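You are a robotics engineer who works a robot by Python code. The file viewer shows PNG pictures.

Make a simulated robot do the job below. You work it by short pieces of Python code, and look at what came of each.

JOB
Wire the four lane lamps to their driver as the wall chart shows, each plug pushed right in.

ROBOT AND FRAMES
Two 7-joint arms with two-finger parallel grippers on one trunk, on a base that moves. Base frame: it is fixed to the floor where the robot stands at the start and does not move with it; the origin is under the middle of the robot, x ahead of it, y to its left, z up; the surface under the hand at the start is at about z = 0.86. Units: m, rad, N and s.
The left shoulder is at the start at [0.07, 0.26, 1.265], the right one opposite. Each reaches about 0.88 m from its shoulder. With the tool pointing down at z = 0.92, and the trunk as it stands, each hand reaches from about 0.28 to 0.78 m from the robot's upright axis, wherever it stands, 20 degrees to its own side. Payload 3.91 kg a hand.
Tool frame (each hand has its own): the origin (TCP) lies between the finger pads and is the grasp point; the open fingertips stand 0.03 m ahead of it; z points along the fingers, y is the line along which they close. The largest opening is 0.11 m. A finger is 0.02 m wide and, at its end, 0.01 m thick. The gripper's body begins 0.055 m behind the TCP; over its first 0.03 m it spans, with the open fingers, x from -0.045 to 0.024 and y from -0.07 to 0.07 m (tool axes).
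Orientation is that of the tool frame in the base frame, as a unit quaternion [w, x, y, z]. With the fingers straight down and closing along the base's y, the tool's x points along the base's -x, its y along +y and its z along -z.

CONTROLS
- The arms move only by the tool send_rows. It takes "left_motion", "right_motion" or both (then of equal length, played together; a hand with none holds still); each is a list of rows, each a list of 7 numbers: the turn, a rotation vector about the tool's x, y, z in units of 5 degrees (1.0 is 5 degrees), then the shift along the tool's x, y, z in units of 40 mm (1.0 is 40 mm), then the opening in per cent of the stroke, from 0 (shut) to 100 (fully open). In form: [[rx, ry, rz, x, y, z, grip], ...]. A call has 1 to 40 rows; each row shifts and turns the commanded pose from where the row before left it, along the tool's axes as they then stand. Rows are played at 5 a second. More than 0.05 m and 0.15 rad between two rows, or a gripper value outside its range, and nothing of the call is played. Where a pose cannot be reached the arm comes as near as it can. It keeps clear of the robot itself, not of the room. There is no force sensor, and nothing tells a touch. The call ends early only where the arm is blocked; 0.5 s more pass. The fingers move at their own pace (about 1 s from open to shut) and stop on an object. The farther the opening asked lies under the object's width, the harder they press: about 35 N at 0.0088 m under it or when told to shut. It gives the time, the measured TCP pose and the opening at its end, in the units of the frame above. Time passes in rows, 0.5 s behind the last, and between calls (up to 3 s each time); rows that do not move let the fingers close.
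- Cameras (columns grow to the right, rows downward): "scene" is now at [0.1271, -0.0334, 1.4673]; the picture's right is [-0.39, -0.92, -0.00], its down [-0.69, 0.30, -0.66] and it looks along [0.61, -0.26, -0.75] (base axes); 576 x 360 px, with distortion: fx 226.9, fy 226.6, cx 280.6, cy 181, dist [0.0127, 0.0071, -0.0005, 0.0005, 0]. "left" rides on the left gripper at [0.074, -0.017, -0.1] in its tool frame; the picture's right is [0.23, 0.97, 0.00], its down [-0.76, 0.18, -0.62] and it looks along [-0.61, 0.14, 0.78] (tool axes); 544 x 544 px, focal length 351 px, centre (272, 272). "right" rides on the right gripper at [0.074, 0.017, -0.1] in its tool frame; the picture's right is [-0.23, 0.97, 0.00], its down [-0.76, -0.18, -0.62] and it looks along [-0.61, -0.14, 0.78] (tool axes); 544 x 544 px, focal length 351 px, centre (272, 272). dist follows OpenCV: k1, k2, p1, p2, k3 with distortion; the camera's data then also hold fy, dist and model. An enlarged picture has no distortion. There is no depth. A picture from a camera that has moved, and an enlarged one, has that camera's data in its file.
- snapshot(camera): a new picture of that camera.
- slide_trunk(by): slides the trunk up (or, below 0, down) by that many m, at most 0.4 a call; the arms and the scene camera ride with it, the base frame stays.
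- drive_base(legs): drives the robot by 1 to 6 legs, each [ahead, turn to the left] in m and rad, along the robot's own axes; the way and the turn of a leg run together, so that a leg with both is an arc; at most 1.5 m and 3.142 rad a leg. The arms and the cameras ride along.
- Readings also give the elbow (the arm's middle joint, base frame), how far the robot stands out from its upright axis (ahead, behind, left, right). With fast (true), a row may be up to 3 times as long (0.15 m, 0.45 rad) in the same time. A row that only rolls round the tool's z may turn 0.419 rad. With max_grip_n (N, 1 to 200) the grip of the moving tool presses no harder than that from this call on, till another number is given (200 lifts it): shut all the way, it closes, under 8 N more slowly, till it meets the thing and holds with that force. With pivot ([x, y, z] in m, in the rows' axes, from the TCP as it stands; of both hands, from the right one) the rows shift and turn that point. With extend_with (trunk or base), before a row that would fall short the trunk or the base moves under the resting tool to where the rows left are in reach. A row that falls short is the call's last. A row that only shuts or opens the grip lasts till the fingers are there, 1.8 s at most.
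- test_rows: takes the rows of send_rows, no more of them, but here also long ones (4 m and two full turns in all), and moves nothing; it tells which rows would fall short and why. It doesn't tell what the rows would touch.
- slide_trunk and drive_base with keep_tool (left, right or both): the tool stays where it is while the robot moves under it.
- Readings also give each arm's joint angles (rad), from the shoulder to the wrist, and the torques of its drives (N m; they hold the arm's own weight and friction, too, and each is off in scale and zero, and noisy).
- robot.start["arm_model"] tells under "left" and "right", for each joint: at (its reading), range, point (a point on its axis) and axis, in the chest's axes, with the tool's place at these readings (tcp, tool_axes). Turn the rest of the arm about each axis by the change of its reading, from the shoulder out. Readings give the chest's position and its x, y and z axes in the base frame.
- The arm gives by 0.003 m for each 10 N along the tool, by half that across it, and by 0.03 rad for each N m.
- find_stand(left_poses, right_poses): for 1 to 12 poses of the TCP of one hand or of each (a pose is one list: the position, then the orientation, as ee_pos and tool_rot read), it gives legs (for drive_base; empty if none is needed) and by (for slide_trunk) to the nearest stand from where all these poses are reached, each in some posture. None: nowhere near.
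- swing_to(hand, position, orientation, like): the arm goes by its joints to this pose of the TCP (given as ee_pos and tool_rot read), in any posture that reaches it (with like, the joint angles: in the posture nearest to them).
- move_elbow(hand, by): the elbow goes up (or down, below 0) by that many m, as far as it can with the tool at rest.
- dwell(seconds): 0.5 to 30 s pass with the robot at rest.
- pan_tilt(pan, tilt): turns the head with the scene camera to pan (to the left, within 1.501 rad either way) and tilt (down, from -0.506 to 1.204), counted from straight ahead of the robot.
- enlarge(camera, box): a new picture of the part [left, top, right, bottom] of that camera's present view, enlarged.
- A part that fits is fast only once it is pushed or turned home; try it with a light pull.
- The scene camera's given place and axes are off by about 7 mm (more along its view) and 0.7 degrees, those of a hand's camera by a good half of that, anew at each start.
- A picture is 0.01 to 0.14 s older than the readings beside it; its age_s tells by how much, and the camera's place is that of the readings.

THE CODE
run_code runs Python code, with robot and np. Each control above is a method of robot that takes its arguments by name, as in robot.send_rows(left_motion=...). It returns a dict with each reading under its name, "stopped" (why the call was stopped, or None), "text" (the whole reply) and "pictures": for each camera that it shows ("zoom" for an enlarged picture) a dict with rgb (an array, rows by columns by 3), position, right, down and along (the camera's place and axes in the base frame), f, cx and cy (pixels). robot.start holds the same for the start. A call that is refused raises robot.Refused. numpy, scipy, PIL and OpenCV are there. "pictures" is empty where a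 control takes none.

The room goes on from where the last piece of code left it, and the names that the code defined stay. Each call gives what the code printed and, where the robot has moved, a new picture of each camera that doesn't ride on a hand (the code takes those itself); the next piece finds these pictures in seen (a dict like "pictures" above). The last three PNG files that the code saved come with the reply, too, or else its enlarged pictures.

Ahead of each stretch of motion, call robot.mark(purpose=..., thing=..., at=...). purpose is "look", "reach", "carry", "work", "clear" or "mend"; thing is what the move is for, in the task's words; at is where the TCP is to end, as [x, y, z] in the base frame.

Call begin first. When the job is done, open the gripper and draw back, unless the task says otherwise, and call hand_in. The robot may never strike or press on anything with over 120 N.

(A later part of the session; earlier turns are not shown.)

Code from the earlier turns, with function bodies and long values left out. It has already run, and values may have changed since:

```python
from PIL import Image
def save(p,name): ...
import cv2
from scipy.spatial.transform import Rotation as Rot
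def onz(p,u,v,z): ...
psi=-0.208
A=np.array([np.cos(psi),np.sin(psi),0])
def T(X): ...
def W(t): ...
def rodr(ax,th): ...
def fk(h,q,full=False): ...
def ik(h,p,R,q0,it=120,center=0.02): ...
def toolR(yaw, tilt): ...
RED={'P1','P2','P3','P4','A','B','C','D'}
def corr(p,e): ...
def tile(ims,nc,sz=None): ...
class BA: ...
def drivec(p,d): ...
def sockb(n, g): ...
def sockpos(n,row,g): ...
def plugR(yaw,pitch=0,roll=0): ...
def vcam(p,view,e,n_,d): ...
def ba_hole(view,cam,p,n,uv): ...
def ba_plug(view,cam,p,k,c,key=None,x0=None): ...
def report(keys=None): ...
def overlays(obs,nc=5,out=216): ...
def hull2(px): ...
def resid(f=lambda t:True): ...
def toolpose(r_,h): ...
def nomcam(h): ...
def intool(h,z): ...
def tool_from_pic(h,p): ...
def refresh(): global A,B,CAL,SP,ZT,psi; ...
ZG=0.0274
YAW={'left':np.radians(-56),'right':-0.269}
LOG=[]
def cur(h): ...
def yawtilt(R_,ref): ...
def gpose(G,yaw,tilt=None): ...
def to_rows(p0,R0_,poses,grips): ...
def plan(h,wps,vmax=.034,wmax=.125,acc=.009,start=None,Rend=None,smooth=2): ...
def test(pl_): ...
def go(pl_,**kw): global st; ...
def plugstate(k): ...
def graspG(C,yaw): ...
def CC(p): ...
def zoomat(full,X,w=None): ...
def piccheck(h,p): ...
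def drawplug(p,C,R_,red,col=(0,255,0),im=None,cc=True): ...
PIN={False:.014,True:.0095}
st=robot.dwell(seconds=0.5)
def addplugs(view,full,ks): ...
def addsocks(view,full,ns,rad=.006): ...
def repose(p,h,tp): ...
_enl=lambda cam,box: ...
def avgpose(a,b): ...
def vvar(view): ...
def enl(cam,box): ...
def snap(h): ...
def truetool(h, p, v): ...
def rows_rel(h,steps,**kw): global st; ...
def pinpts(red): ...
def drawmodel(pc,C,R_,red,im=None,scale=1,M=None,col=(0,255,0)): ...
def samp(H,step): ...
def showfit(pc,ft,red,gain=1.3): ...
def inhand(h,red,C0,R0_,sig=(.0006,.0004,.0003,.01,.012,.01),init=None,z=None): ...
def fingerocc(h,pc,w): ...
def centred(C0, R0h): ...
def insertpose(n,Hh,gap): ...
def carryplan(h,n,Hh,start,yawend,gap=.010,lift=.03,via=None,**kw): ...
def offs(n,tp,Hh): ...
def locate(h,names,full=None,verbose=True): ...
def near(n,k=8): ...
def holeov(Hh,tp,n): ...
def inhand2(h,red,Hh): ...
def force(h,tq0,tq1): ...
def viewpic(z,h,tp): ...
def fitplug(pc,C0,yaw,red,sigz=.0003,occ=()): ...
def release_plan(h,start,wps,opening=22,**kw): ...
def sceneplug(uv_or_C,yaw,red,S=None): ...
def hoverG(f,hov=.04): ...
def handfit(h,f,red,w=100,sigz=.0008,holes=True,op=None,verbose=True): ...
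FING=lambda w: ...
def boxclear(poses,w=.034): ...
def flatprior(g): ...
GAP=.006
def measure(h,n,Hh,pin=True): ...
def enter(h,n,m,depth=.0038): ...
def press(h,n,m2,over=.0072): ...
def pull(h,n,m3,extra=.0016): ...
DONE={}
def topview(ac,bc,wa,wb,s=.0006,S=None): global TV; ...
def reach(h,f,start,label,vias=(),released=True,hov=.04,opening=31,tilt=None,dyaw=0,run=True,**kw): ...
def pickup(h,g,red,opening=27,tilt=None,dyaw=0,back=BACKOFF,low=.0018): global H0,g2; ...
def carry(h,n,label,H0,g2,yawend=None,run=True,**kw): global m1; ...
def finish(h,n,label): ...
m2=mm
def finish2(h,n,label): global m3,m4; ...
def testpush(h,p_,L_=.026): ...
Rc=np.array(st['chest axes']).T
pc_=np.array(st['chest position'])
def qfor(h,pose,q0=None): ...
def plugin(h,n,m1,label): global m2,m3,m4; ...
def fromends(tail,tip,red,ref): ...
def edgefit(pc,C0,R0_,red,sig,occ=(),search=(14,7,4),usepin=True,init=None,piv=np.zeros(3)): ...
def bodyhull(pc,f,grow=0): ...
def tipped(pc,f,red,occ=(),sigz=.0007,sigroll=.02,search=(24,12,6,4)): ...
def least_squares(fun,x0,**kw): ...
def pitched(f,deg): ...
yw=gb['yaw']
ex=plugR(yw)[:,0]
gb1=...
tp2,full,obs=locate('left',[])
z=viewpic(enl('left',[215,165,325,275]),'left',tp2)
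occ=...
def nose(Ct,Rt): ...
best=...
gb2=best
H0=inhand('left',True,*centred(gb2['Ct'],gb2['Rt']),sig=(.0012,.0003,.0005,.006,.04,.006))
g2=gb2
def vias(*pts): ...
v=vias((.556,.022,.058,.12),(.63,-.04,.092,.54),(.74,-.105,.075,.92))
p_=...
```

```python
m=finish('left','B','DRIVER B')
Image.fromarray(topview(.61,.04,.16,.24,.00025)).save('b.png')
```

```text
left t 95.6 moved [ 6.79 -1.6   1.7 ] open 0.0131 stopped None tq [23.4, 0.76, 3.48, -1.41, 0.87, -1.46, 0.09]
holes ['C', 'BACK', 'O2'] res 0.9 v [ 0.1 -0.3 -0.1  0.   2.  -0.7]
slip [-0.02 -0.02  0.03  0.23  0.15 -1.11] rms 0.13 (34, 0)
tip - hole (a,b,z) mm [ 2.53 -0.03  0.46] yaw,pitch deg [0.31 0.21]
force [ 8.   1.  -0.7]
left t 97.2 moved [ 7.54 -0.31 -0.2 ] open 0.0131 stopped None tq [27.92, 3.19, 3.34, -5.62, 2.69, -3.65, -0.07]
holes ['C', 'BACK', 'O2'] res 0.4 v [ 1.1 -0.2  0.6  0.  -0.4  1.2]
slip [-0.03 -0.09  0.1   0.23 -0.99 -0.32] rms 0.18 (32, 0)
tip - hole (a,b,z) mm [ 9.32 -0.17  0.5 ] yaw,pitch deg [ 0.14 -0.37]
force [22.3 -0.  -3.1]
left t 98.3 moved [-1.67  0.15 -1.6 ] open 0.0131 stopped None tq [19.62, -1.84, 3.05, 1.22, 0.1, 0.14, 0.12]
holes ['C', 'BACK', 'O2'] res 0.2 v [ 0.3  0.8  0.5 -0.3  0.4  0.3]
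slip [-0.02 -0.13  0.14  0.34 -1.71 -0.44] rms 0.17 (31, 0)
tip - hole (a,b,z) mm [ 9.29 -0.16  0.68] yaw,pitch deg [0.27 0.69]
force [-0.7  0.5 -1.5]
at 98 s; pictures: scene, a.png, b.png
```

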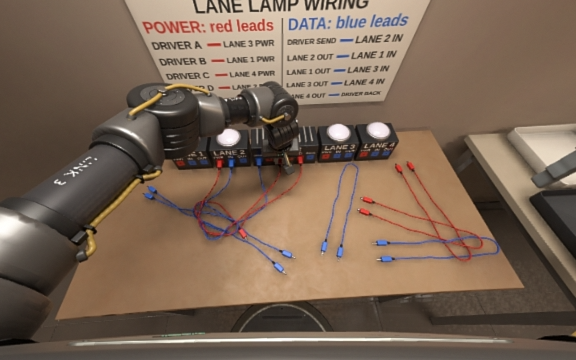

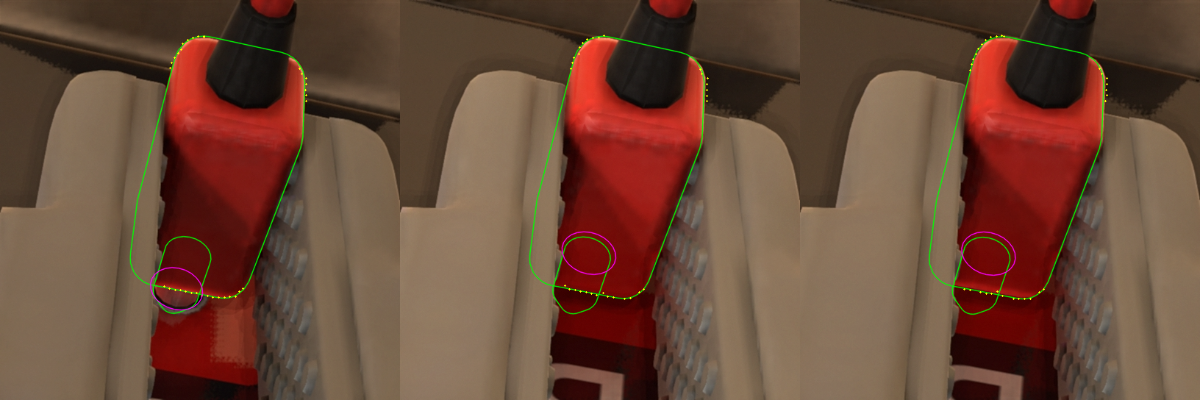

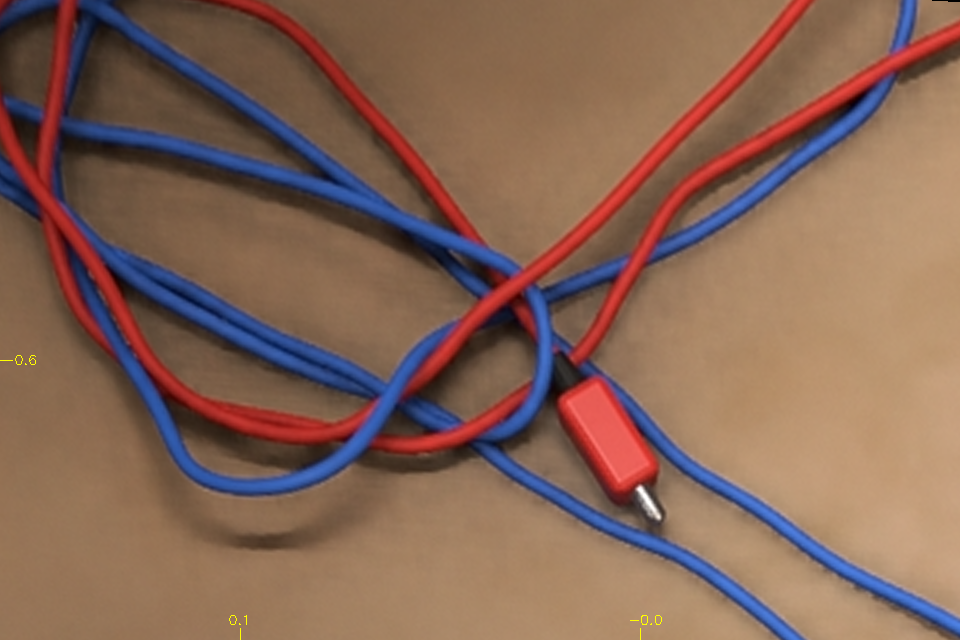

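```python
fa=fromends(TV(556,352),TV(660,520),True,psi-2.5);print(T(fa['C']),np.degrees(fa['yaw']-psi))
p_=reach('left',fa,m4['start'],'red lead, plug for LANE 1 PWR',vias=[(.76,-.11,.09,.12),(.615,-.005,.085,.85)],opening=22,hov=.04,tilt=np.radians(9))
tp,full,obs=locate('left',[]);z=viewpic(enl('left',[205,100,345,240]),'left',tp)
im=z['rgb'].copy();drawmodel(z,fa['C'],fa['R'],True,im)
Image.fromarray(tile([full['rgb'],im],2)).save('a.png')
```

```text
[0.5804 0.0076 0.8685] -148.24051991518724
26 rows; every row is in reach
box clearance 4.7
left t 104.0 err mm [-0.21  0.56 -0.02] mrad [-3.1 -2.   0.4] open 0.0237 q [1.468, 0.349, -2.016, 1.976, -1.065, -0.147, 0.609]
holes [] res None v [0. 0. 0. 0. 0. 0.]
at 104 s; pictures: scene, a.png
```

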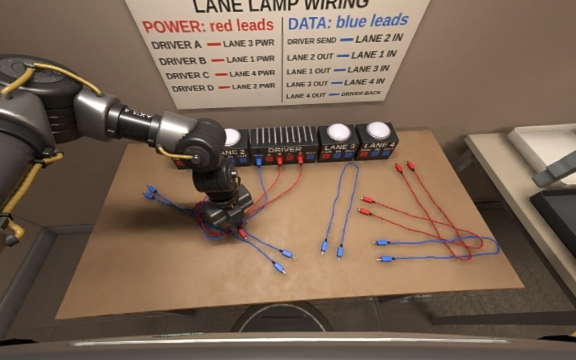

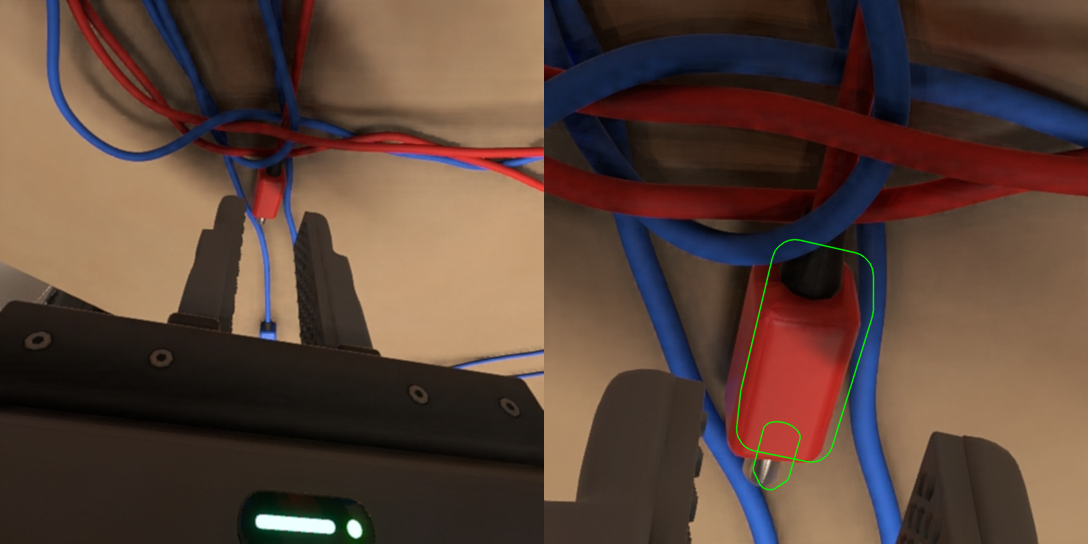

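```python
loop=[(20,110),(70,170),(125,228),(196,250),(262,232),(318,185),(347,120),(345,50)]
occ=[hull2(np.array([[130,215],[330,190],[330,262],[130,268.]]))]+fingerocc('left',corr(intool('left',z),CAL['left']),st['left_opening'])
f0=pitched(dict(fa,C=fa['C']-fa['R'][:,1]*.0015),9)
ga=tipped(z,f0,True,occ,sigz=.001,sigroll=.15)
tv=np.array(Image.open('b.png'));Sc=CC(snap('scene'))
def totv(X):
    o=Sc['position'];Y=T(o+(X-o)*(ZT+.004-o[2])/(X[2]-o[2]));return int((.04-Y[1])/.00025+480),int((.61-Y[0])/.00025+320)
for hh,col in((.012,(255,255,0)),(.02,(0,255,0)),(.03,(255,255,255))):
    for u,v in loop: cv2.circle(tv,totv(onz(z,u,v,ZT+hh)),3,col,-1)
    print(hh,np.round([plugR(ga['yaw']).T@(onz(z,u,v,ZT+hh)-ga['C'])*1e3 for u,v in loop])[:,:2].tolist())
print('B3a',np.round([plugR(ga['yaw']).T@(onz(z,u,v,ZT+.002)-ga['C'])*1e3 for u,v in[(327,240),(325,320),(320,400),(330,480)]])[:,:2].tolist())
print('B3b',np.round([plugR(ga['yaw']).T@(onz(z,u,v,ZT+.002)-ga['C'])*1e3 for u,v in[(90,240),(115,320),(150,390),(190,460)]])[:,:2].tolist())
Image.fromarray(tv).save('c.png');Image.fromarray(ga['im']).save('a.png')
```

```text
plug [579.9   9.8 871.5] h 10.1 yaw -147.6 pitch,roll [ 5.9 -8.8] rms 0.1 (109, 29) dz 1.89 sd [ 0.4  0.1  0.5 10.2  7.1  2.5]
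0.012 [[-29.0, -32.0], [-23.0, -26.0], [-17.0, -18.0], [-16.0, -9.0], [-20.0, -2.0], [-28.0, 3.0], [-36.0, 5.0], [-44.0, 2.0]]
0.02 [[-33.0, -32.0], [-27.0, -25.0], [-21.0, -18.0], [-21.0, -10.0], [-25.0, -3.0], [-32.0, 2.0], [-40.0, 4.0], [-47.0, 1.0]]
0.03 [[-38.0, -30.0], [-33.0, -25.0], [-27.0, -18.0], [-27.0, -10.0], [-30.0, -4.0], [-37.0, 1.0], [-45.0, 2.0], [-51.0, 0.0]]
B3a [[-15.0, 8.0], [-3.0, 10.0], [10.0, 13.0], [24.0, 18.0]]
B3b [[-8.0, -23.0], [3.0, -18.0], [14.0, -11.0], [25.0, -4.0]]
at 104 s; pictures: c.png, a.png
```

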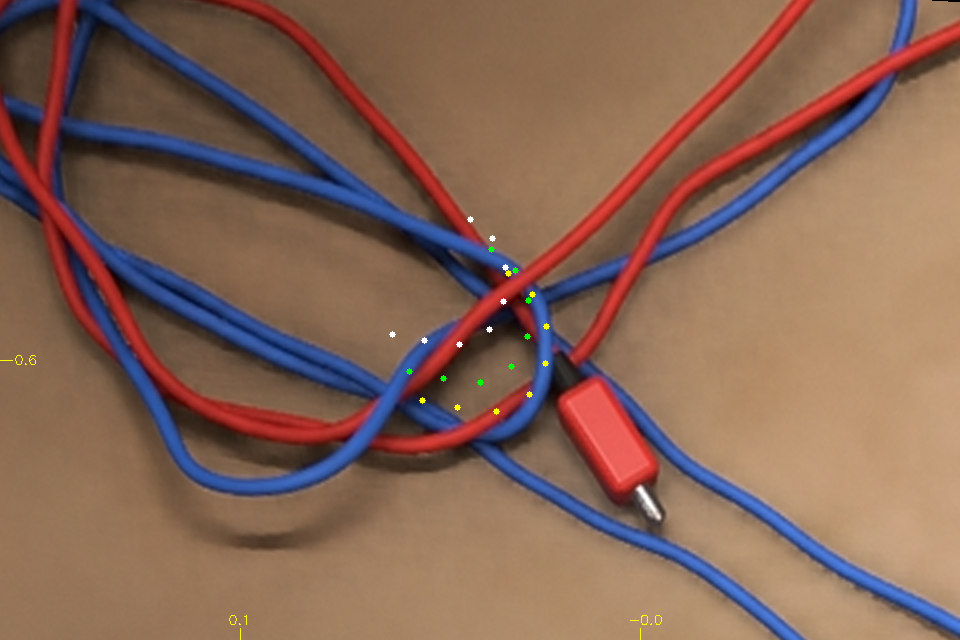

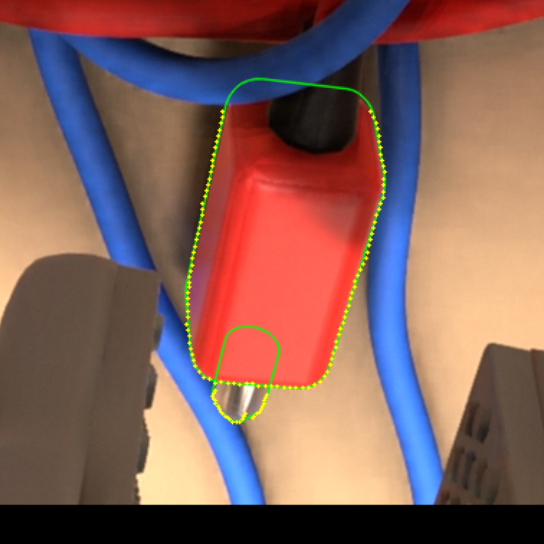

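```python
tl=np.radians(9);yw=ga['yaw'];ex=plugR(yw)[:,0]
Re=rodr(ex,np.radians(-5))@toolR(yw,tl)
G=np.r_[(ga['C']-ex*.0015)[:2],ZT+.0098]
start=(tp[0],avgpose(tp,(tp[0],LOG[-1][2]))[1])
p_=plan('left',[(G-Re[:,2]*.02+ex*.004,yw,tl,19,.012),(G,yw,tl,19,.008)],start=start,acc=.005,Rend=Re)
go(p_)
tp2,full,obs=locate('left',[]);z=viewpic(enl('left',[215,170,325,280]),'left',tp2)
ga2=tipped(z,ga,True,fingerocc('left',corr(intool('left',z),CAL['left']),st['left_opening']),sigz=.0015,sigroll=.15,search=(14,8,5,4))
def settool(g,tp): g['tp']=tp;g['Ct']=tp[1].T@(g['C']-tp[0]);g['Rt']=tp[1].T@g['R'];print('in tool',np.round(g['Ct']*1e3,1),'nose',round(nose(g['Ct'],g['Rt']),1))
settool(ga2,tp2)
Image.fromarray(tile([full['rgb'],ga2['im']],2)).save('a.png')
```

```text
left t 105.7 err mm [ 0.56 -1.    1.99] mrad [-0.8 -6.6  2.4] open 0.0208 q [1.401, 0.271, -2.046, 1.84, -1.086, -0.11, 0.592]
holes [] res None v [0. 0. 0. 0. 0. 0.]
plug [580.2   8.8 872.3] h 11.0 yaw -147.0 pitch,roll [ 4.6 -9.5] rms 0.08 (105, 24) dz 3.01 sd [0.4 0.1 0.4 9.8 7.5 2.7]
in tool [-2.1 -0.4 28.4] nose 5.9
at 106 s; pictures: scene, a.png
```

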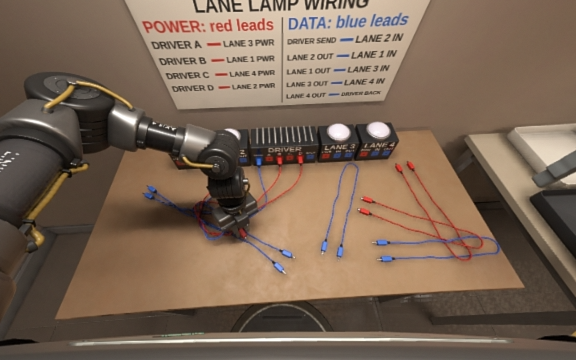

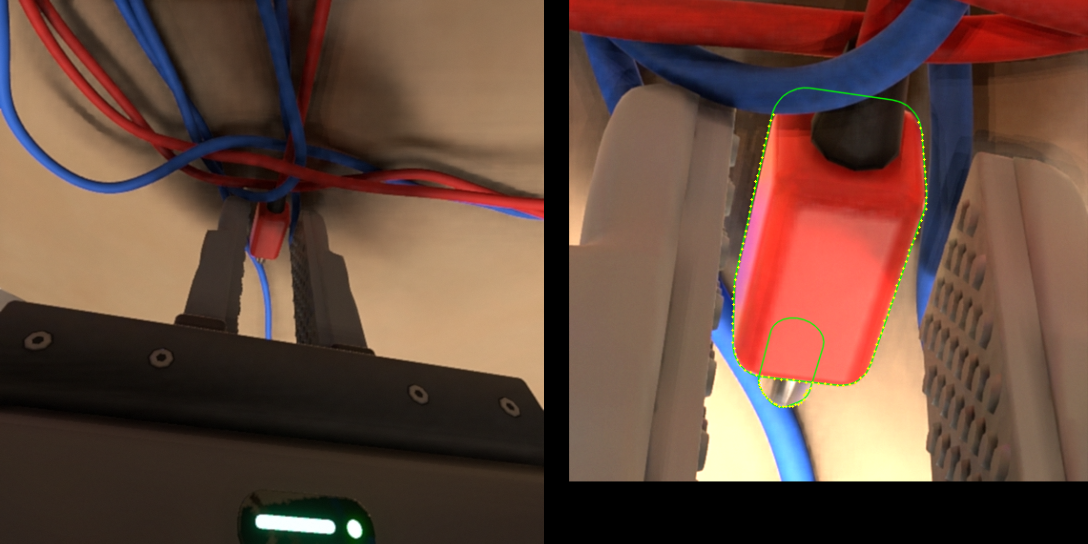

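```python
rows_rel('left',[([0,0,0],0)])
H0=inhand('left',True,*centred(ga2['Ct'],ga2['Rt']),sig=(.001,.0003,.0005,.05,.03,.006));print('nose',nose(H0['C'],H0['R']),'pitch in tool',np.degrees(np.arctan2(H0['R'][2,0],-H0['R'][0,0])))
Image.fromarray(H0['im']).resize((816,816)).save('a.png');g2=ga2
```

```text
left t 106.5 moved [-0.02  0.1   0.  ] open 0.013 stopped None tq [16.82, 0.29, 3.44, 2.39, 0.01, 0.19, 0.09]
in hand: C [-1.8  -0.31 28.78] tip [-24.6   -0.26  34.51] d [-0.2  -0.31 -0.45 14.32  3.31  2.17] sd [ 0.44  0.12  0.39 22.13  9.08  4.86] rms 0.1 (23, 14)
nose 5.7537719698872305 pitch in tool 14.107988607206911
at 107 s; pictures: scene, a.png
```

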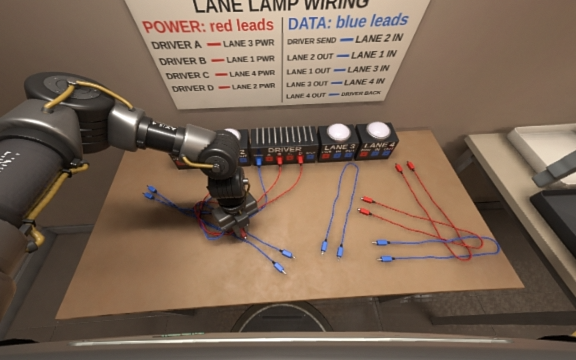

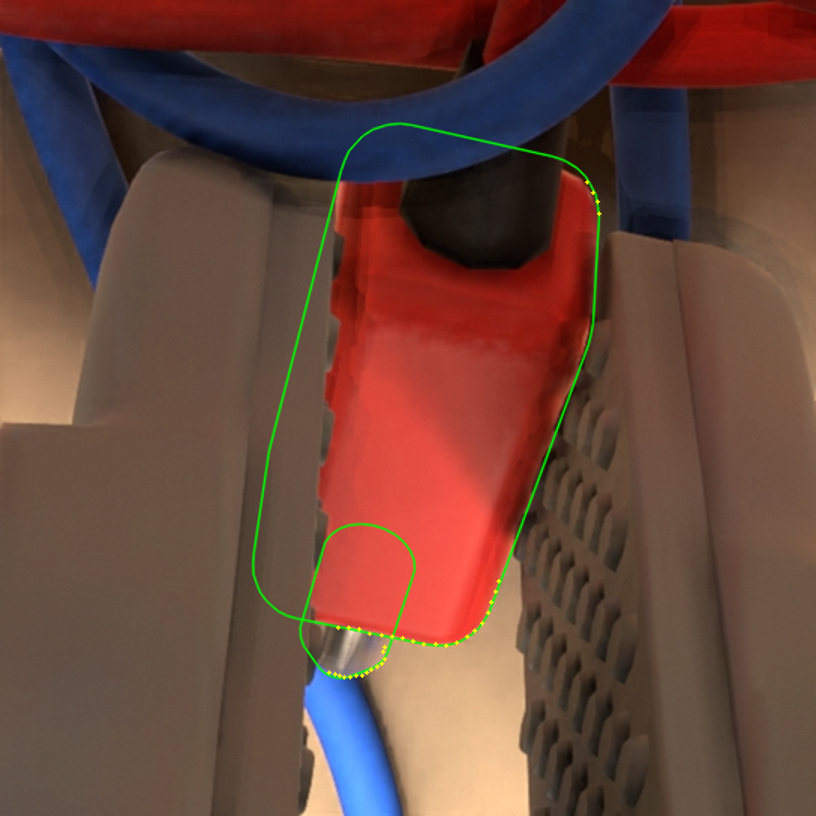

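```python
pe,Re=insertpose('P1',H0,GAP);Ge=pe+Re[:,2]*ZG;ye,te=yawtilt(Re,psi);y0,t0=yawtilt(g2['tp'][1],YAW['left'])
G0=g2['tp'][0]+g2['tp'][1][:,2]*ZG
D2R=np.radians
w=[(G0+ex*.012+[0,0,.009],y0,t0,0,.012),(W([.54,-.02,ZT+.035]),y0+D2R(10),te,0),(W([.55,-.005,ZT+.09]),psi+D2R(-100),te,0),(W([.635,.08,ZT+.12]),psi+D2R(-35),te,0),(W([.735,.19,ZT+.088]),psi-D2R(2),te,0),(Ge-A*.012+[0,0,.002],ye,te,0,.018),(Ge,ye,te,0,.008)]
p_=plan('left',w,start=g2['tp'],Rend=Re,vmax=.021,acc=.007);print(len(p_['rows']),boxclear(p_['poses'],.014).min());ok=testpush('left',p_)
Gs=np.array([T(a+b[:,2]*ZG) for a,b in p_['poses']]);k=int(np.argmax(Gs[:,0]>.70));print(k,Gs[k])
def part(p_,i,j,yaw=None):
    q=dict(p_);q['rows']=p_['rows'][i:j];q['poses']=p_['poses'][i:j];q['yaw']=yawtilt(q['poses'][-1][1],p_['yaw'] if yaw is None else yaw)[0];return q
if ok:
    robot.mark(purpose='carry',thing='red plug to LANE 1 PWR',at=pe.tolist())
    go(part(p_,0,k+1));print(st['left_joint torques'])
    Image.fromarray(topview(.62,.10,.52,.72,.0007)).save('b.png');save(snap('left'),'l.png')
```

```text
34 18.4
with push: every row is in reach
24 [0.708  0.1651 0.9617]
left t 112.1 err mm [-3.35 -0.11  0.77] mrad [-7.6 -5.7 -4.2] open 0.013 q [1.536, 0.773, -1.915, 2.032, -1.133, -0.408, 2.721]
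[16.59, 0.41, 3.98, 2.43, 0.14, -0.33, 0.05]
at 112 s; pictures: scene, b.png, l.png
```

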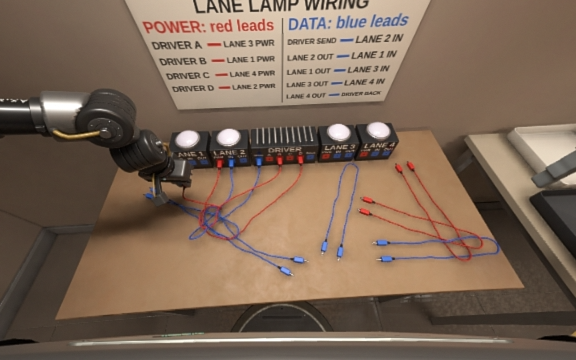

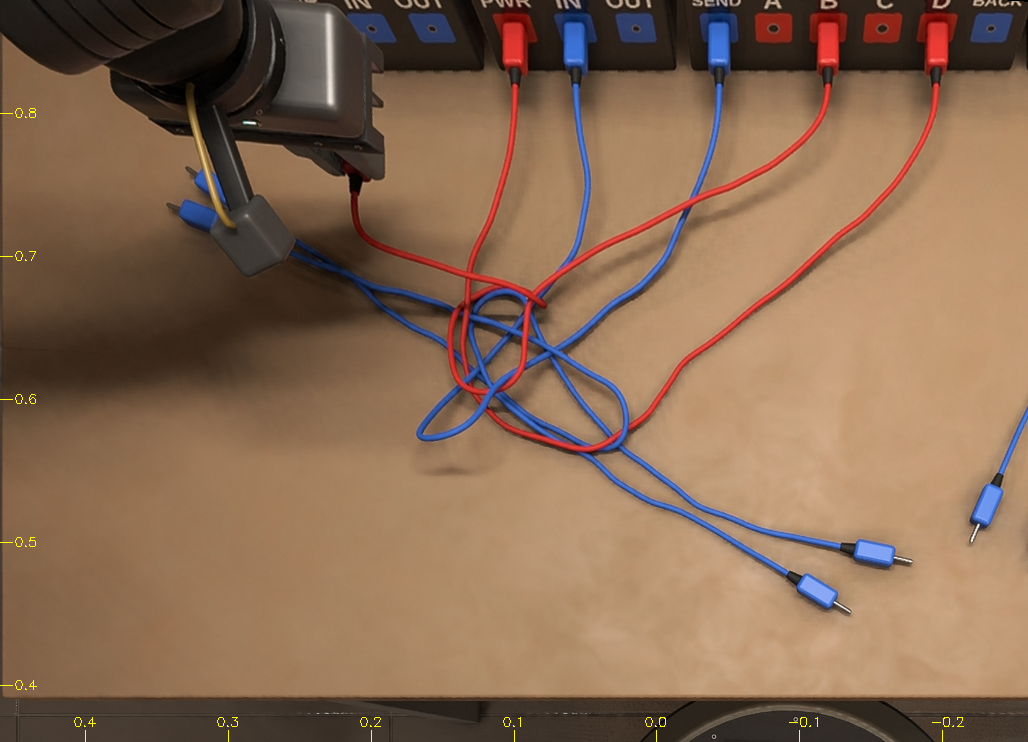

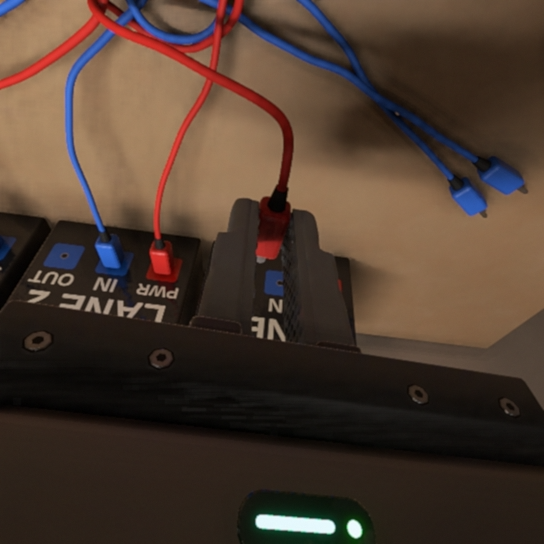

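```python
go(part(p_,k+1,None));print(st['left_joint torques'])
SIG1=(.0008,.0003,.0002,.004,.012,.006)
m1=measure('left','P1',H0);Image.fromarray(tile([m1['full']['rgb'],m1['im']],2)).save('a.png')
Image.fromarray(topview(.62,.10,.52,.72,.0007)).save('b.png')
```

```text
left t 114.2 err mm [-1.4  0.4 -0.8] mrad [-0.7 -3.7 -1.2] open 0.013 q [1.436, 0.738, -1.939, 1.552, -0.944, -0.281, 2.407]
[17.72, 2.77, 4.37, 0.44, 0.32, -0.15, 0.01]
holes ['I1', 'O1'] res 0.5 v [ 0.3 -0.5 -1.8  0.1 -0.1  0.3]
in hand: C [-2.1  -0.2  28.89] tip [-24.8   -0.17  34.96] d [ 0.31  0.11 -0.03 -0.24 14.86 -0.92] sd [0.2  0.07 0.18 3.95 5.67 4.26] rms 0.1 (26, 14)
tip - hole (a,b,z) mm [-8.62  0.73 -0.19] yaw,pitch deg [ 0.15 -0.63]
at 114 s; pictures: scene, a.png, b.png
```

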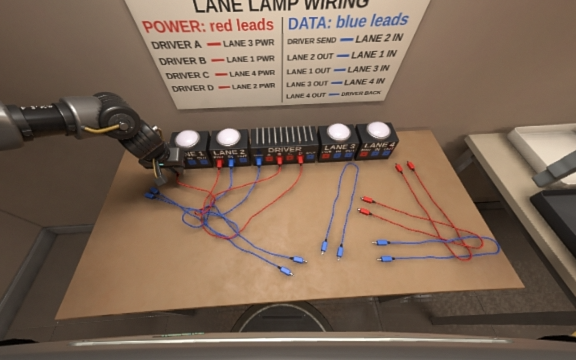

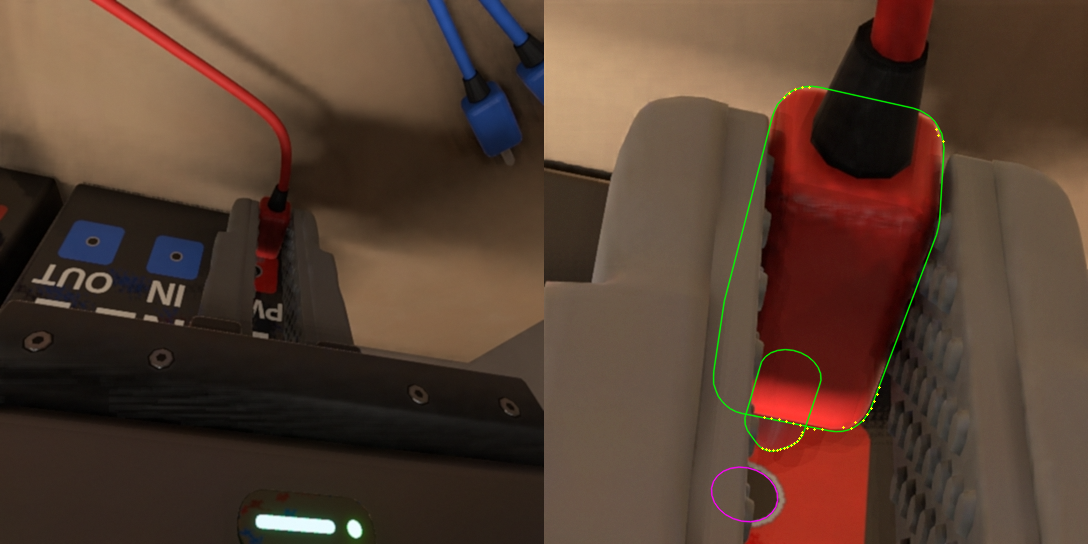

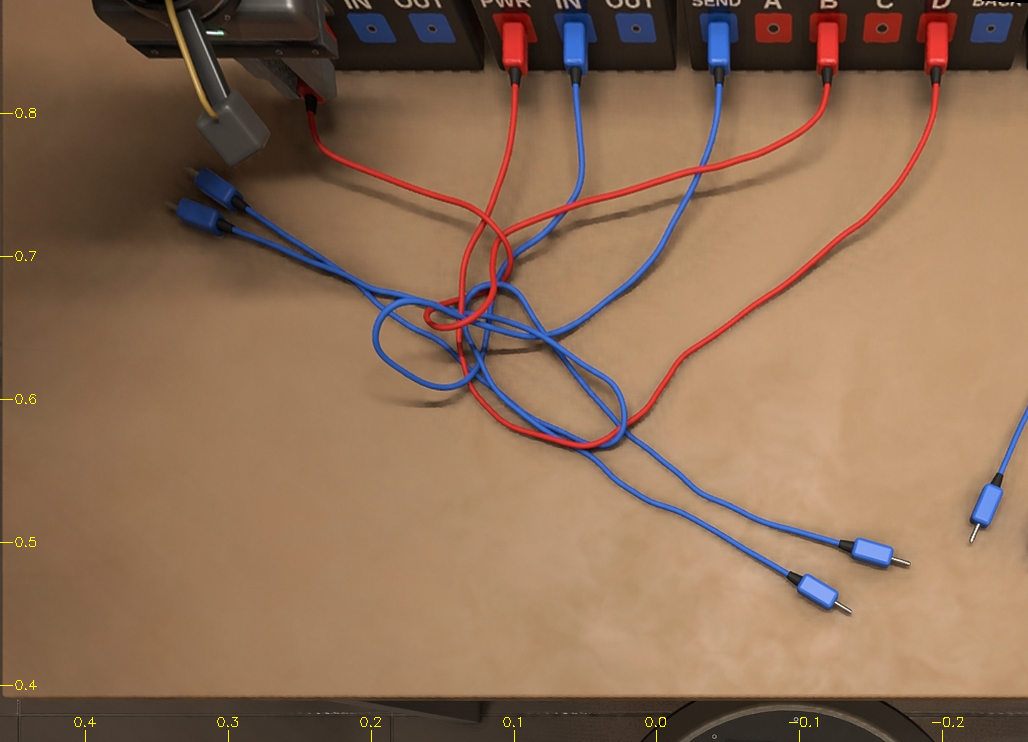

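```python
m=finish('left','P1','LANE 1 PWR')
full=m['full'];save(full,'l.png')
```

```text
left t 115.9 moved [10.26 -1.05  0.4 ] open 0.013 stopped None tq [20.05, 2.21, 4.93, -2.93, 1.12, -1.34, 0.03]
holes ['I1', 'O1'] res 0.3 v [ 0.4  0.3 -0.9 -0.1 -0.   0.1]
slip [ 0.22 -0.23 -0.09  0.78  1.24 -2.07] rms 0.11 (27, 0)
tip - hole (a,b,z) mm [ 3.03 -0.45  0.75] yaw,pitch deg [-0.07 -0.94]
force [ 9.2  2.  -3.7]
left t 117.9 moved [ 5.53 -0.03  0.6 ] open 0.013 stopped None tq [25.92, 2.74, 6.46, -8.54, 2.95, -4.33, 0.1]
holes ['I1', 'O1'] res 0.2 v [-0.4  0.6 -0.5 -0.1 -0.2 -0.2]
slip [ 0.22 -0.19 -0.02  0.6   0.1  -1.08] rms 0.15 (18, 0)
tip - hole (a,b,z) mm [ 8.85 -0.36  0.93] yaw,pitch deg [-0.16 -1.7 ]
force [26.3  6.7 -6.4]
NOT HOME
at 118 s; pictures: scene, a.png, l.png
```

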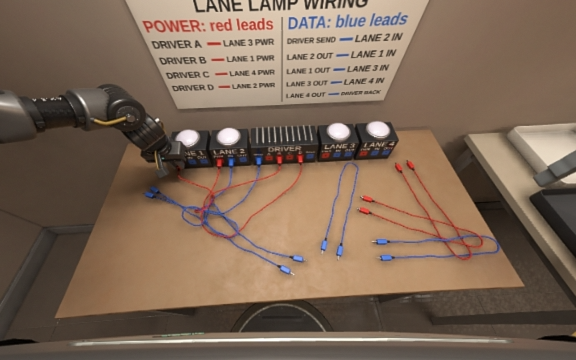

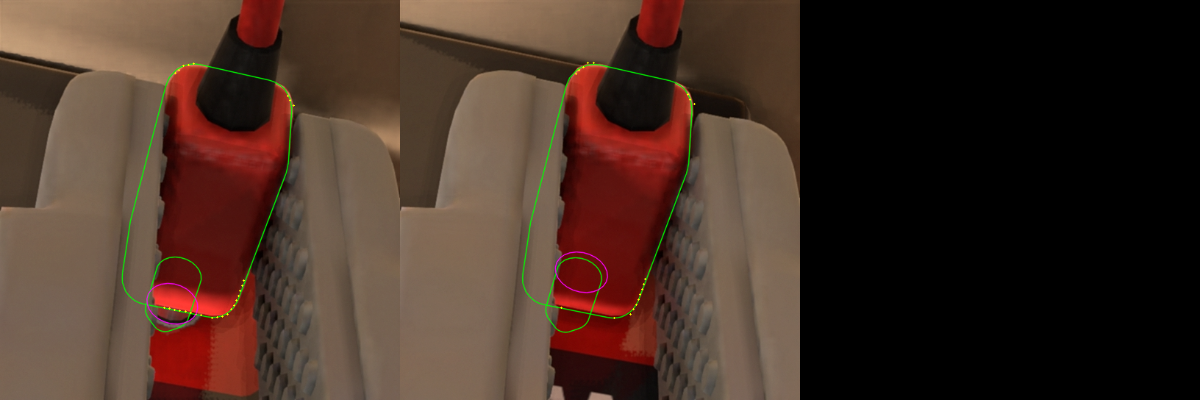

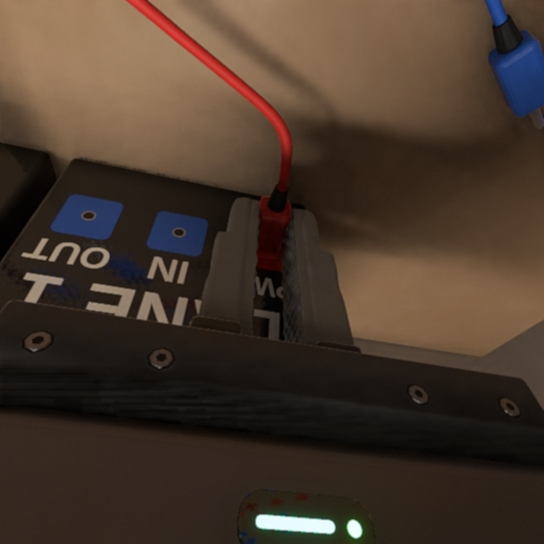

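```python
def depthc(m):
    Hh=m['H'];r_=T(m['tp'][1]@(Hh['C']+Hh['R'][:,0]*.014-Hh['pc']['position']));return m['d'][0]-m['d'][2]*r_[0]/r_[2]
print(depthc(m3))
def finish2(h,n,label):
    global m3,m4
    L_=PIN[n in RED];m3=m4=None
    m3=press(h,n,m2);print('depth along ray corrected',round(depthc(m3)*1e3,2))
    if depthc(m3)<L_-.0002: print('NOT HOME');return m3
    robot.mark(purpose='work',thing='light pull on the plug in '+label,at=m3['tp'][0].tolist())
    m4=pull(h,n,m3);DONE[n]=m4['d'];print('after pull',round(depthc(m4)*1e3,2));return m4
def enter(h,n,m,depth=.0038):
    d=m['d'].copy();d[2]-=.0004 if n in RED else .0001;tot=depth-d[0];k=max(3,int(np.ceil((tot-.001)/.0022)))
    rows_rel(h,[(W([.001,-d[1],-d[2]]),0)]+[(W([(tot-.001)/k,0,0]),0)]*k)
    m2=measure(h,n,m['H'],pin=False);print('force',np.round(force(h,m['tq'],m2['tq']),1));m2['H0']=m['H'];m2['tq0']=m['tq'];m2['lag']=depth-m2['d'][0];return m2
robot.mark(purpose='work',thing='light pull on the plug in LANE 1 PWR',at=m3['tp'][0].tolist())
m4=pull('left','P1',m3);DONE['P1']=m4['d'];print(depthc(m4))
Image.fromarray(topview(.68,.21,.22,.34,.00033)).save('b.png')
```

```text
0.009876215182703001
left t 118.8 moved [0.74 0.36 0.3 ] open 0.013 stopped None tq [18.2, 2.81, 4.4, 0.01, 0.58, -0.5, 0.05]
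holes ['I1', 'O1'] res 0.3 v [ 0.3 -0.5 -1.   0.1 -0.   0.3]
slip [ 0.2  -0.14 -0.02  0.41  0.08 -0.49] rms 0.12 (25, 0)
tip - hole (a,b,z) mm [ 9.01 -0.35  0.73] yaw,pitch deg [ 0.19 -0.69]
force [ 1.9  0.3 -0.8]
0.009845754391649303
at 119 s; pictures: scene, b.png
```

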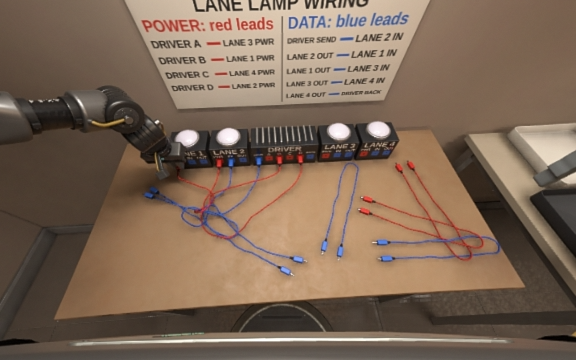

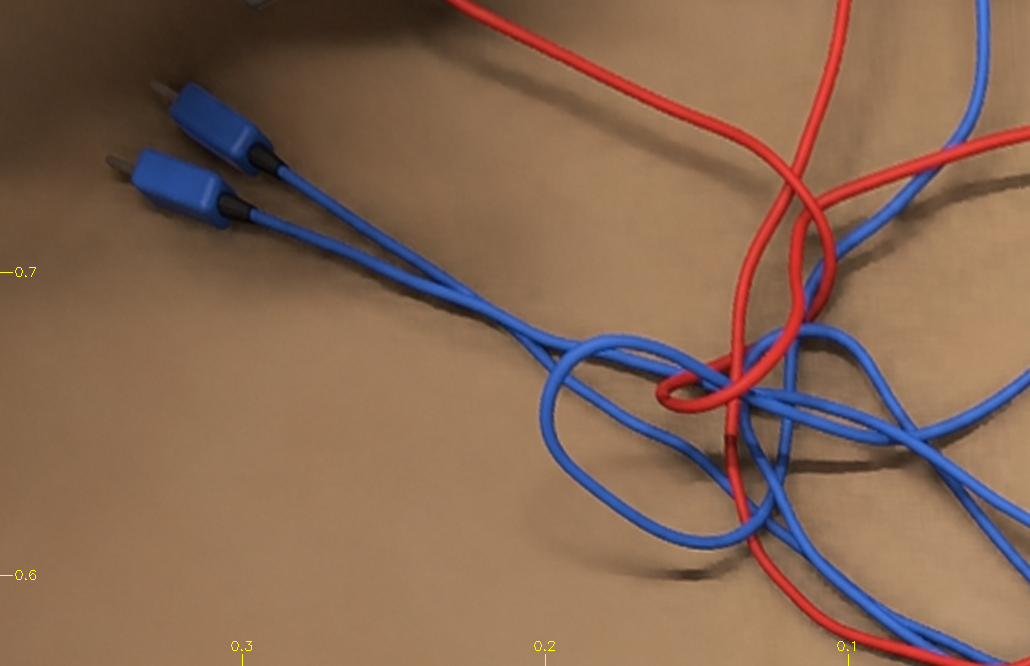

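```python
S=snap('scene')
f1a=fromends(TV(251,214),TV(108,158),False,psi+1.1);f1b=fromends(TV(280,172),TV(154,86),False,psi+1.)
zs_=CC(zoomat(S,(f1a['C']+f1b['C'])/2))
f1a=fitplug(zs_,f1a['C'],f1a['yaw'],False);f1b=fitplug(zs_,f1b['C'],f1b['yaw'],False)
print(f1a['R'].T@(f1b['C']-f1a['C']),f1b['R'].T@(f1a['C']-f1b['C']))
for f in(f1a,f1b):
    for tl in(15,25):
        print(tl,qfor('left',gpose(graspG(f['C'],f['yaw']),f['yaw'],D2R(tl))),boxclear([gpose(graspG(f['C'],f['yaw']),f['yaw'],D2R(tl))]))
    p_=reach('left',f,m4['start'],'x',vias=[(.765,.26,.085,.4)],opening=20,run=False)
Image.fromarray(tile([f1a['im'],f1b['im']],2)).save('a.png')
```

```text
plug [725.9 316.9 868.6] h 7.2 yaw 69.5 pitch,roll [1.1 0.9] rms 0.21 (127, 60) coarse rms 0.34
plug [745.1 305.  868.5] h 7.2 yaw 55.7 pitch,roll [1.  1.3] rms 0.24 (123, 55) coarse rms 0.45
[-0.0045 -0.0222  0.0002] [-0.0009  0.0226 -0.0005]
15 (array([ 0.68,  0.61, -0.44,  1.37, -1.46, -1.09,  2.99]), np.float64(0.1281), np.float64(0.01)) [53.4]
25 (array([ 0.23,  0.3 ,  0.04,  1.69, -0.56, -1.81,  1.71]), np.float64(0.0), np.float64(0.2)) [53.5]
15 rows; left hand would fall short: row 9, 10, 11, 12, 13, 14 (row 9: joint 5, 7 at its end (1 is at the shoulder); short by 0.004 m and 0.035 rad; another posture of the arm reaches the last pose; with extend_with the robot looks for a place from which the rows are in reach)
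box clearance 10.1
15 (array([ 0.86,  0.76, -1.  ,  1.46, -1.46, -0.76,  2.99]), np.float64(0.0378), np.float64(0.01)) [34.2]
25 (array([ 0.24,  0.28,  0.09,  1.68, -0.72, -1.71,  1.6 ]), np.float64(0.0), np.float64(0.29)) [34.3]
13 rows; left hand would fall short: row 10, 11, 12 (row 10: joint 5, 7 at its end (1 is at the shoulder); short by 0.01 m and 0.105 rad; another posture of the arm reaches the last pose; with extend_with the robot looks for a place from which the rows are in reach)
box clearance 10.0
at 119 s; pictures: scene, a.png
```

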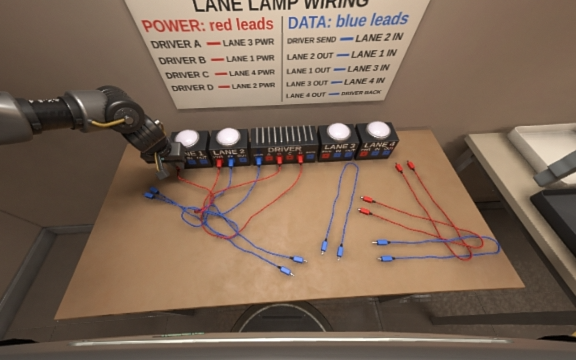

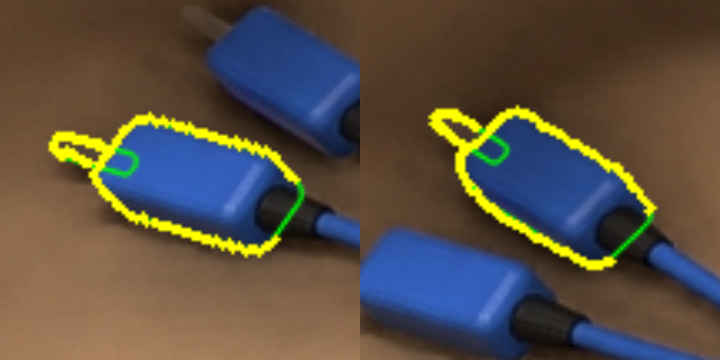

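```python
def selfmotion(h,pose,q0,sgn,n=60,step=.06):
    p,R_=Rc.T@(pose[0]-pc_),Rc.T@pose[1];q=ik(h,p,R_,q0,center=0)[0];out=[];prev=None
    for i in range(n):
        pp,RR,J,pts=fk(h,q,True);out.append(np.r_[q,T(Rc@pts[3]+pc_)]);nv=np.linalg.svd(J)[2][-1]
        if prev is None:
            dz=fk(h,q+nv*.01,True)[3][3][2]-pts[3][2];nv*=np.sign(dz)*sgn
        elif nv@prev<0: nv=-nv
        prev=nv;q=q+nv*step
        for k in range(3):
            pp,RR,J,_=fk(h,q,True);q=q+np.linalg.pinv(J)@np.r_[p-pp,Rot.from_matrix(R_@RR.T).as_rotvec()]
    return np.array(out)
qn=np.array(st['left_joint angles'])
for G_,yw_ in((W([.78,.24,ZT+.08]),psi),(W([.75,.28,ZT+.08]),psi+.45)):
    print(np.round(selfmotion('left',gpose(G_,yw_),qn,-1,n=70)[::5],2))
QD=np.array([.3,.3,0,1.7,-.5,-1.8,1.6])
for f in(f1a,f1b): print(qfor('left',gpose(hoverG(f),f['yaw']),QD))
for n in('I1','O2'): print(n,qfor('left',insertpose(n,H0,-.02),np.array([.7,0,0,1.4,0,-1.7,.3])))
```

```text
[[ 1.53  0.82 -1.95  1.7  -1.   -0.29  2.46  0.57  0.41  1.32]
 [ 1.4   0.85 -1.72  1.68 -1.12 -0.34  2.4   0.56  0.42  1.29]
 [ 1.26  0.85 -1.5   1.66 -1.24 -0.4   2.35  0.56  0.42  1.26]
 [ 1.13  0.84 -1.27  1.64 -1.36 -0.47  2.31  0.55  0.41  1.24]
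 [ 1.01  0.81 -1.04  1.62 -1.47 -0.55  2.26  0.54  0.41  1.21]
 [ 0.9   0.75 -0.82  1.59 -1.6  -0.64  2.22  0.54  0.39  1.18]
 [ 0.81  0.68 -0.61  1.56 -1.74 -0.74  2.19  0.53  0.38  1.15]
 [ 0.75  0.59 -0.41  1.52 -1.89 -0.86  2.17  0.53  0.35  1.13]
 [ 0.72  0.49 -0.22  1.47 -2.05 -0.98  2.18  0.54  0.32  1.11]
 [ 0.72  0.39 -0.07  1.42 -2.24 -1.1   2.23  0.54  0.29  1.1 ]
 [ 0.73  0.31  0.06  1.35 -2.45 -1.2   2.34  0.55  0.27  1.1 ]
 [ 0.76  0.24  0.13  1.3  -2.66 -1.28  2.49  0.56  0.25  1.1 ]
 [ 0.79  0.19  0.17  1.25 -2.87 -1.33  2.68  0.57  0.23  1.1 ]
 [ 0.8   0.15  0.2   1.23 -3.08 -1.35  2.89  0.57  0.21  1.11]]
[[ 1.5   0.88 -1.91  1.77 -1.14 -0.37  2.94  0.56  0.42  1.32]
 [ 1.37  0.9  -1.68  1.75 -1.26 -0.43  2.89  0.55  0.43  1.29]
 [ 1.23  0.9  -1.45  1.74 -1.37 -0.49  2.86  0.54  0.43  1.26]
 [ 1.09  0.89 -1.23  1.72 -1.49 -0.55  2.82  0.53  0.43  1.23]
 [ 0.97  0.85 -1.    1.69 -1.61 -0.62  2.79  0.53  0.42  1.2 ]
 [ 0.86  0.79 -0.78  1.67 -1.75 -0.7   2.77  0.52  0.41  1.18]
 [ 0.77  0.71 -0.57  1.63 -1.9  -0.8   2.76  0.52  0.39  1.15]
 [ 0.71  0.61 -0.38  1.59 -2.07 -0.9   2.77  0.52  0.36  1.12]
 [ 0.69  0.51 -0.22  1.55 -2.26 -1.01  2.81  0.53  0.33  1.11]
 [ 0.69  0.42 -0.09  1.5  -2.47 -1.1   2.91  0.53  0.3   1.1 ]
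 [ 0.7   0.34  0.01  1.46 -2.69 -1.17  3.05  0.54  0.28  1.09]
 [ 0.72  0.27  0.07  1.42 -2.91 -1.21  3.22  0.55  0.26  1.09]
 [ 0.73  0.21  0.12  1.41 -3.13 -1.23  3.41  0.56  0.24  1.09]
 [ 0.74  0.16  0.17  1.42 -3.34 -1.22  3.6   0.56  0.22  1.09]]
(array([ 0.27,  0.24,  0.09,  1.78, -0.07, -1.96,  1.19]), np.float64(0.0), np.float64(0.05))
(array([ 0.28,  0.2 ,  0.13,  1.76, -0.14, -1.9 ,  0.98]), np.float64(0.0), np.float64(0.1))
I1 (array([ 0.46,  0.03,  0.09,  1.52, -0.02, -1.73, -0.03]), np.float64(0.0), np.float64(0.27))
O2 (array([ 0.52, -0.07, -0.31,  1.41,  0.05, -1.7 ,  0.32]), np.float64(0.0), np.float64(0.31))
at 119 s; pictures: none, as the robot has not moved
```

```python
def swingsim(h,qa,qb,n=13):
    out=[];poses=[]
    for s in np.linspace(0,1,n):
        p,R_,J,pts=fk(h,qa+(qb-qa)*s,True);p=Rc@p+pc_;R_=Rc@R_;poses.append((p,R_))
        out.append(np.r_[T(p+R_[:,2]*.03)-[0,0,ZT],T(R_[:,2]),T(p+R_@[.074,0,-.1])-[0,0,ZT],T(Rc@pts[3]+pc_)-[0,0,ZT]])
    print('tip | tool z | camera | elbow');print(np.round(out,3));print(boxclear(poses))
qa=qfor('left',gpose(W([.775,.23,ZT+.085]),psi))[0]
tlB=D2R(18)
qb=qfor('left',gpose(graspG(f1a['C'],f1a['yaw'])-toolR(f1a['yaw'],tlB)[:,2]*.07,f1a['yaw'],tlB),QD);print(qa,qb)
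swingsim('left',qa,qb[0])
```

```text
[ 1.36  0.84 -1.65  1.71 -1.19 -0.37  2.43] (array([ 0.28,  0.29, -0.01,  1.86, -0.03, -2.  ,  1.23]), np.float64(0.0141), np.float64(0.01))
tip | tool z | camera | elbow
[[ 0.773  0.229  0.081  0.251  0.001 -0.968  0.669  0.229  0.188  0.564  0.413  0.423]
 [ 0.811  0.174  0.093  0.404 -0.085 -0.911  0.691  0.189  0.181  0.57   0.399  0.4  ]
 [ 0.842  0.127  0.114  0.539 -0.151 -0.829  0.711  0.151  0.181  0.572  0.386  0.375]
 [ 0.868  0.094  0.139  0.652 -0.183 -0.736  0.728  0.118  0.186  0.571  0.373  0.35 ]
 [ 0.888  0.076  0.166  0.743 -0.172 -0.646  0.743  0.093  0.195  0.567  0.36   0.324]
 [ 0.903  0.076  0.189  0.808 -0.119 -0.577  0.754  0.079  0.205  0.559  0.348  0.298]
 [ 0.911  0.092  0.203  0.84  -0.03  -0.542  0.762  0.075  0.214  0.548  0.336  0.272]
 [ 0.91   0.12   0.206  0.833  0.08  -0.548  0.766  0.082  0.219  0.534  0.324  0.247]
 [ 0.898  0.158  0.197  0.78   0.193 -0.595  0.764  0.097  0.219  0.517  0.312  0.223]
 [ 0.874  0.199  0.175  0.679  0.287 -0.675  0.754  0.118  0.213  0.496  0.3    0.2  ]
 [ 0.837  0.238  0.145  0.532  0.343 -0.774  0.738  0.142  0.202  0.473  0.289  0.179]
 [ 0.787  0.27   0.108  0.348  0.347 -0.871  0.713  0.167  0.187  0.446  0.278  0.16 ]
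 [ 0.726  0.294  0.072  0.143  0.289 -0.947  0.682  0.191  0.171  0.417  0.267  0.143]]
[48.1  8.9  0.   1.1 25.8 46.9 60.3 62.8 53.5 33.1 14.6 26.4 70.7]
at 119 s; pictures: none, as the robot has not moved
```

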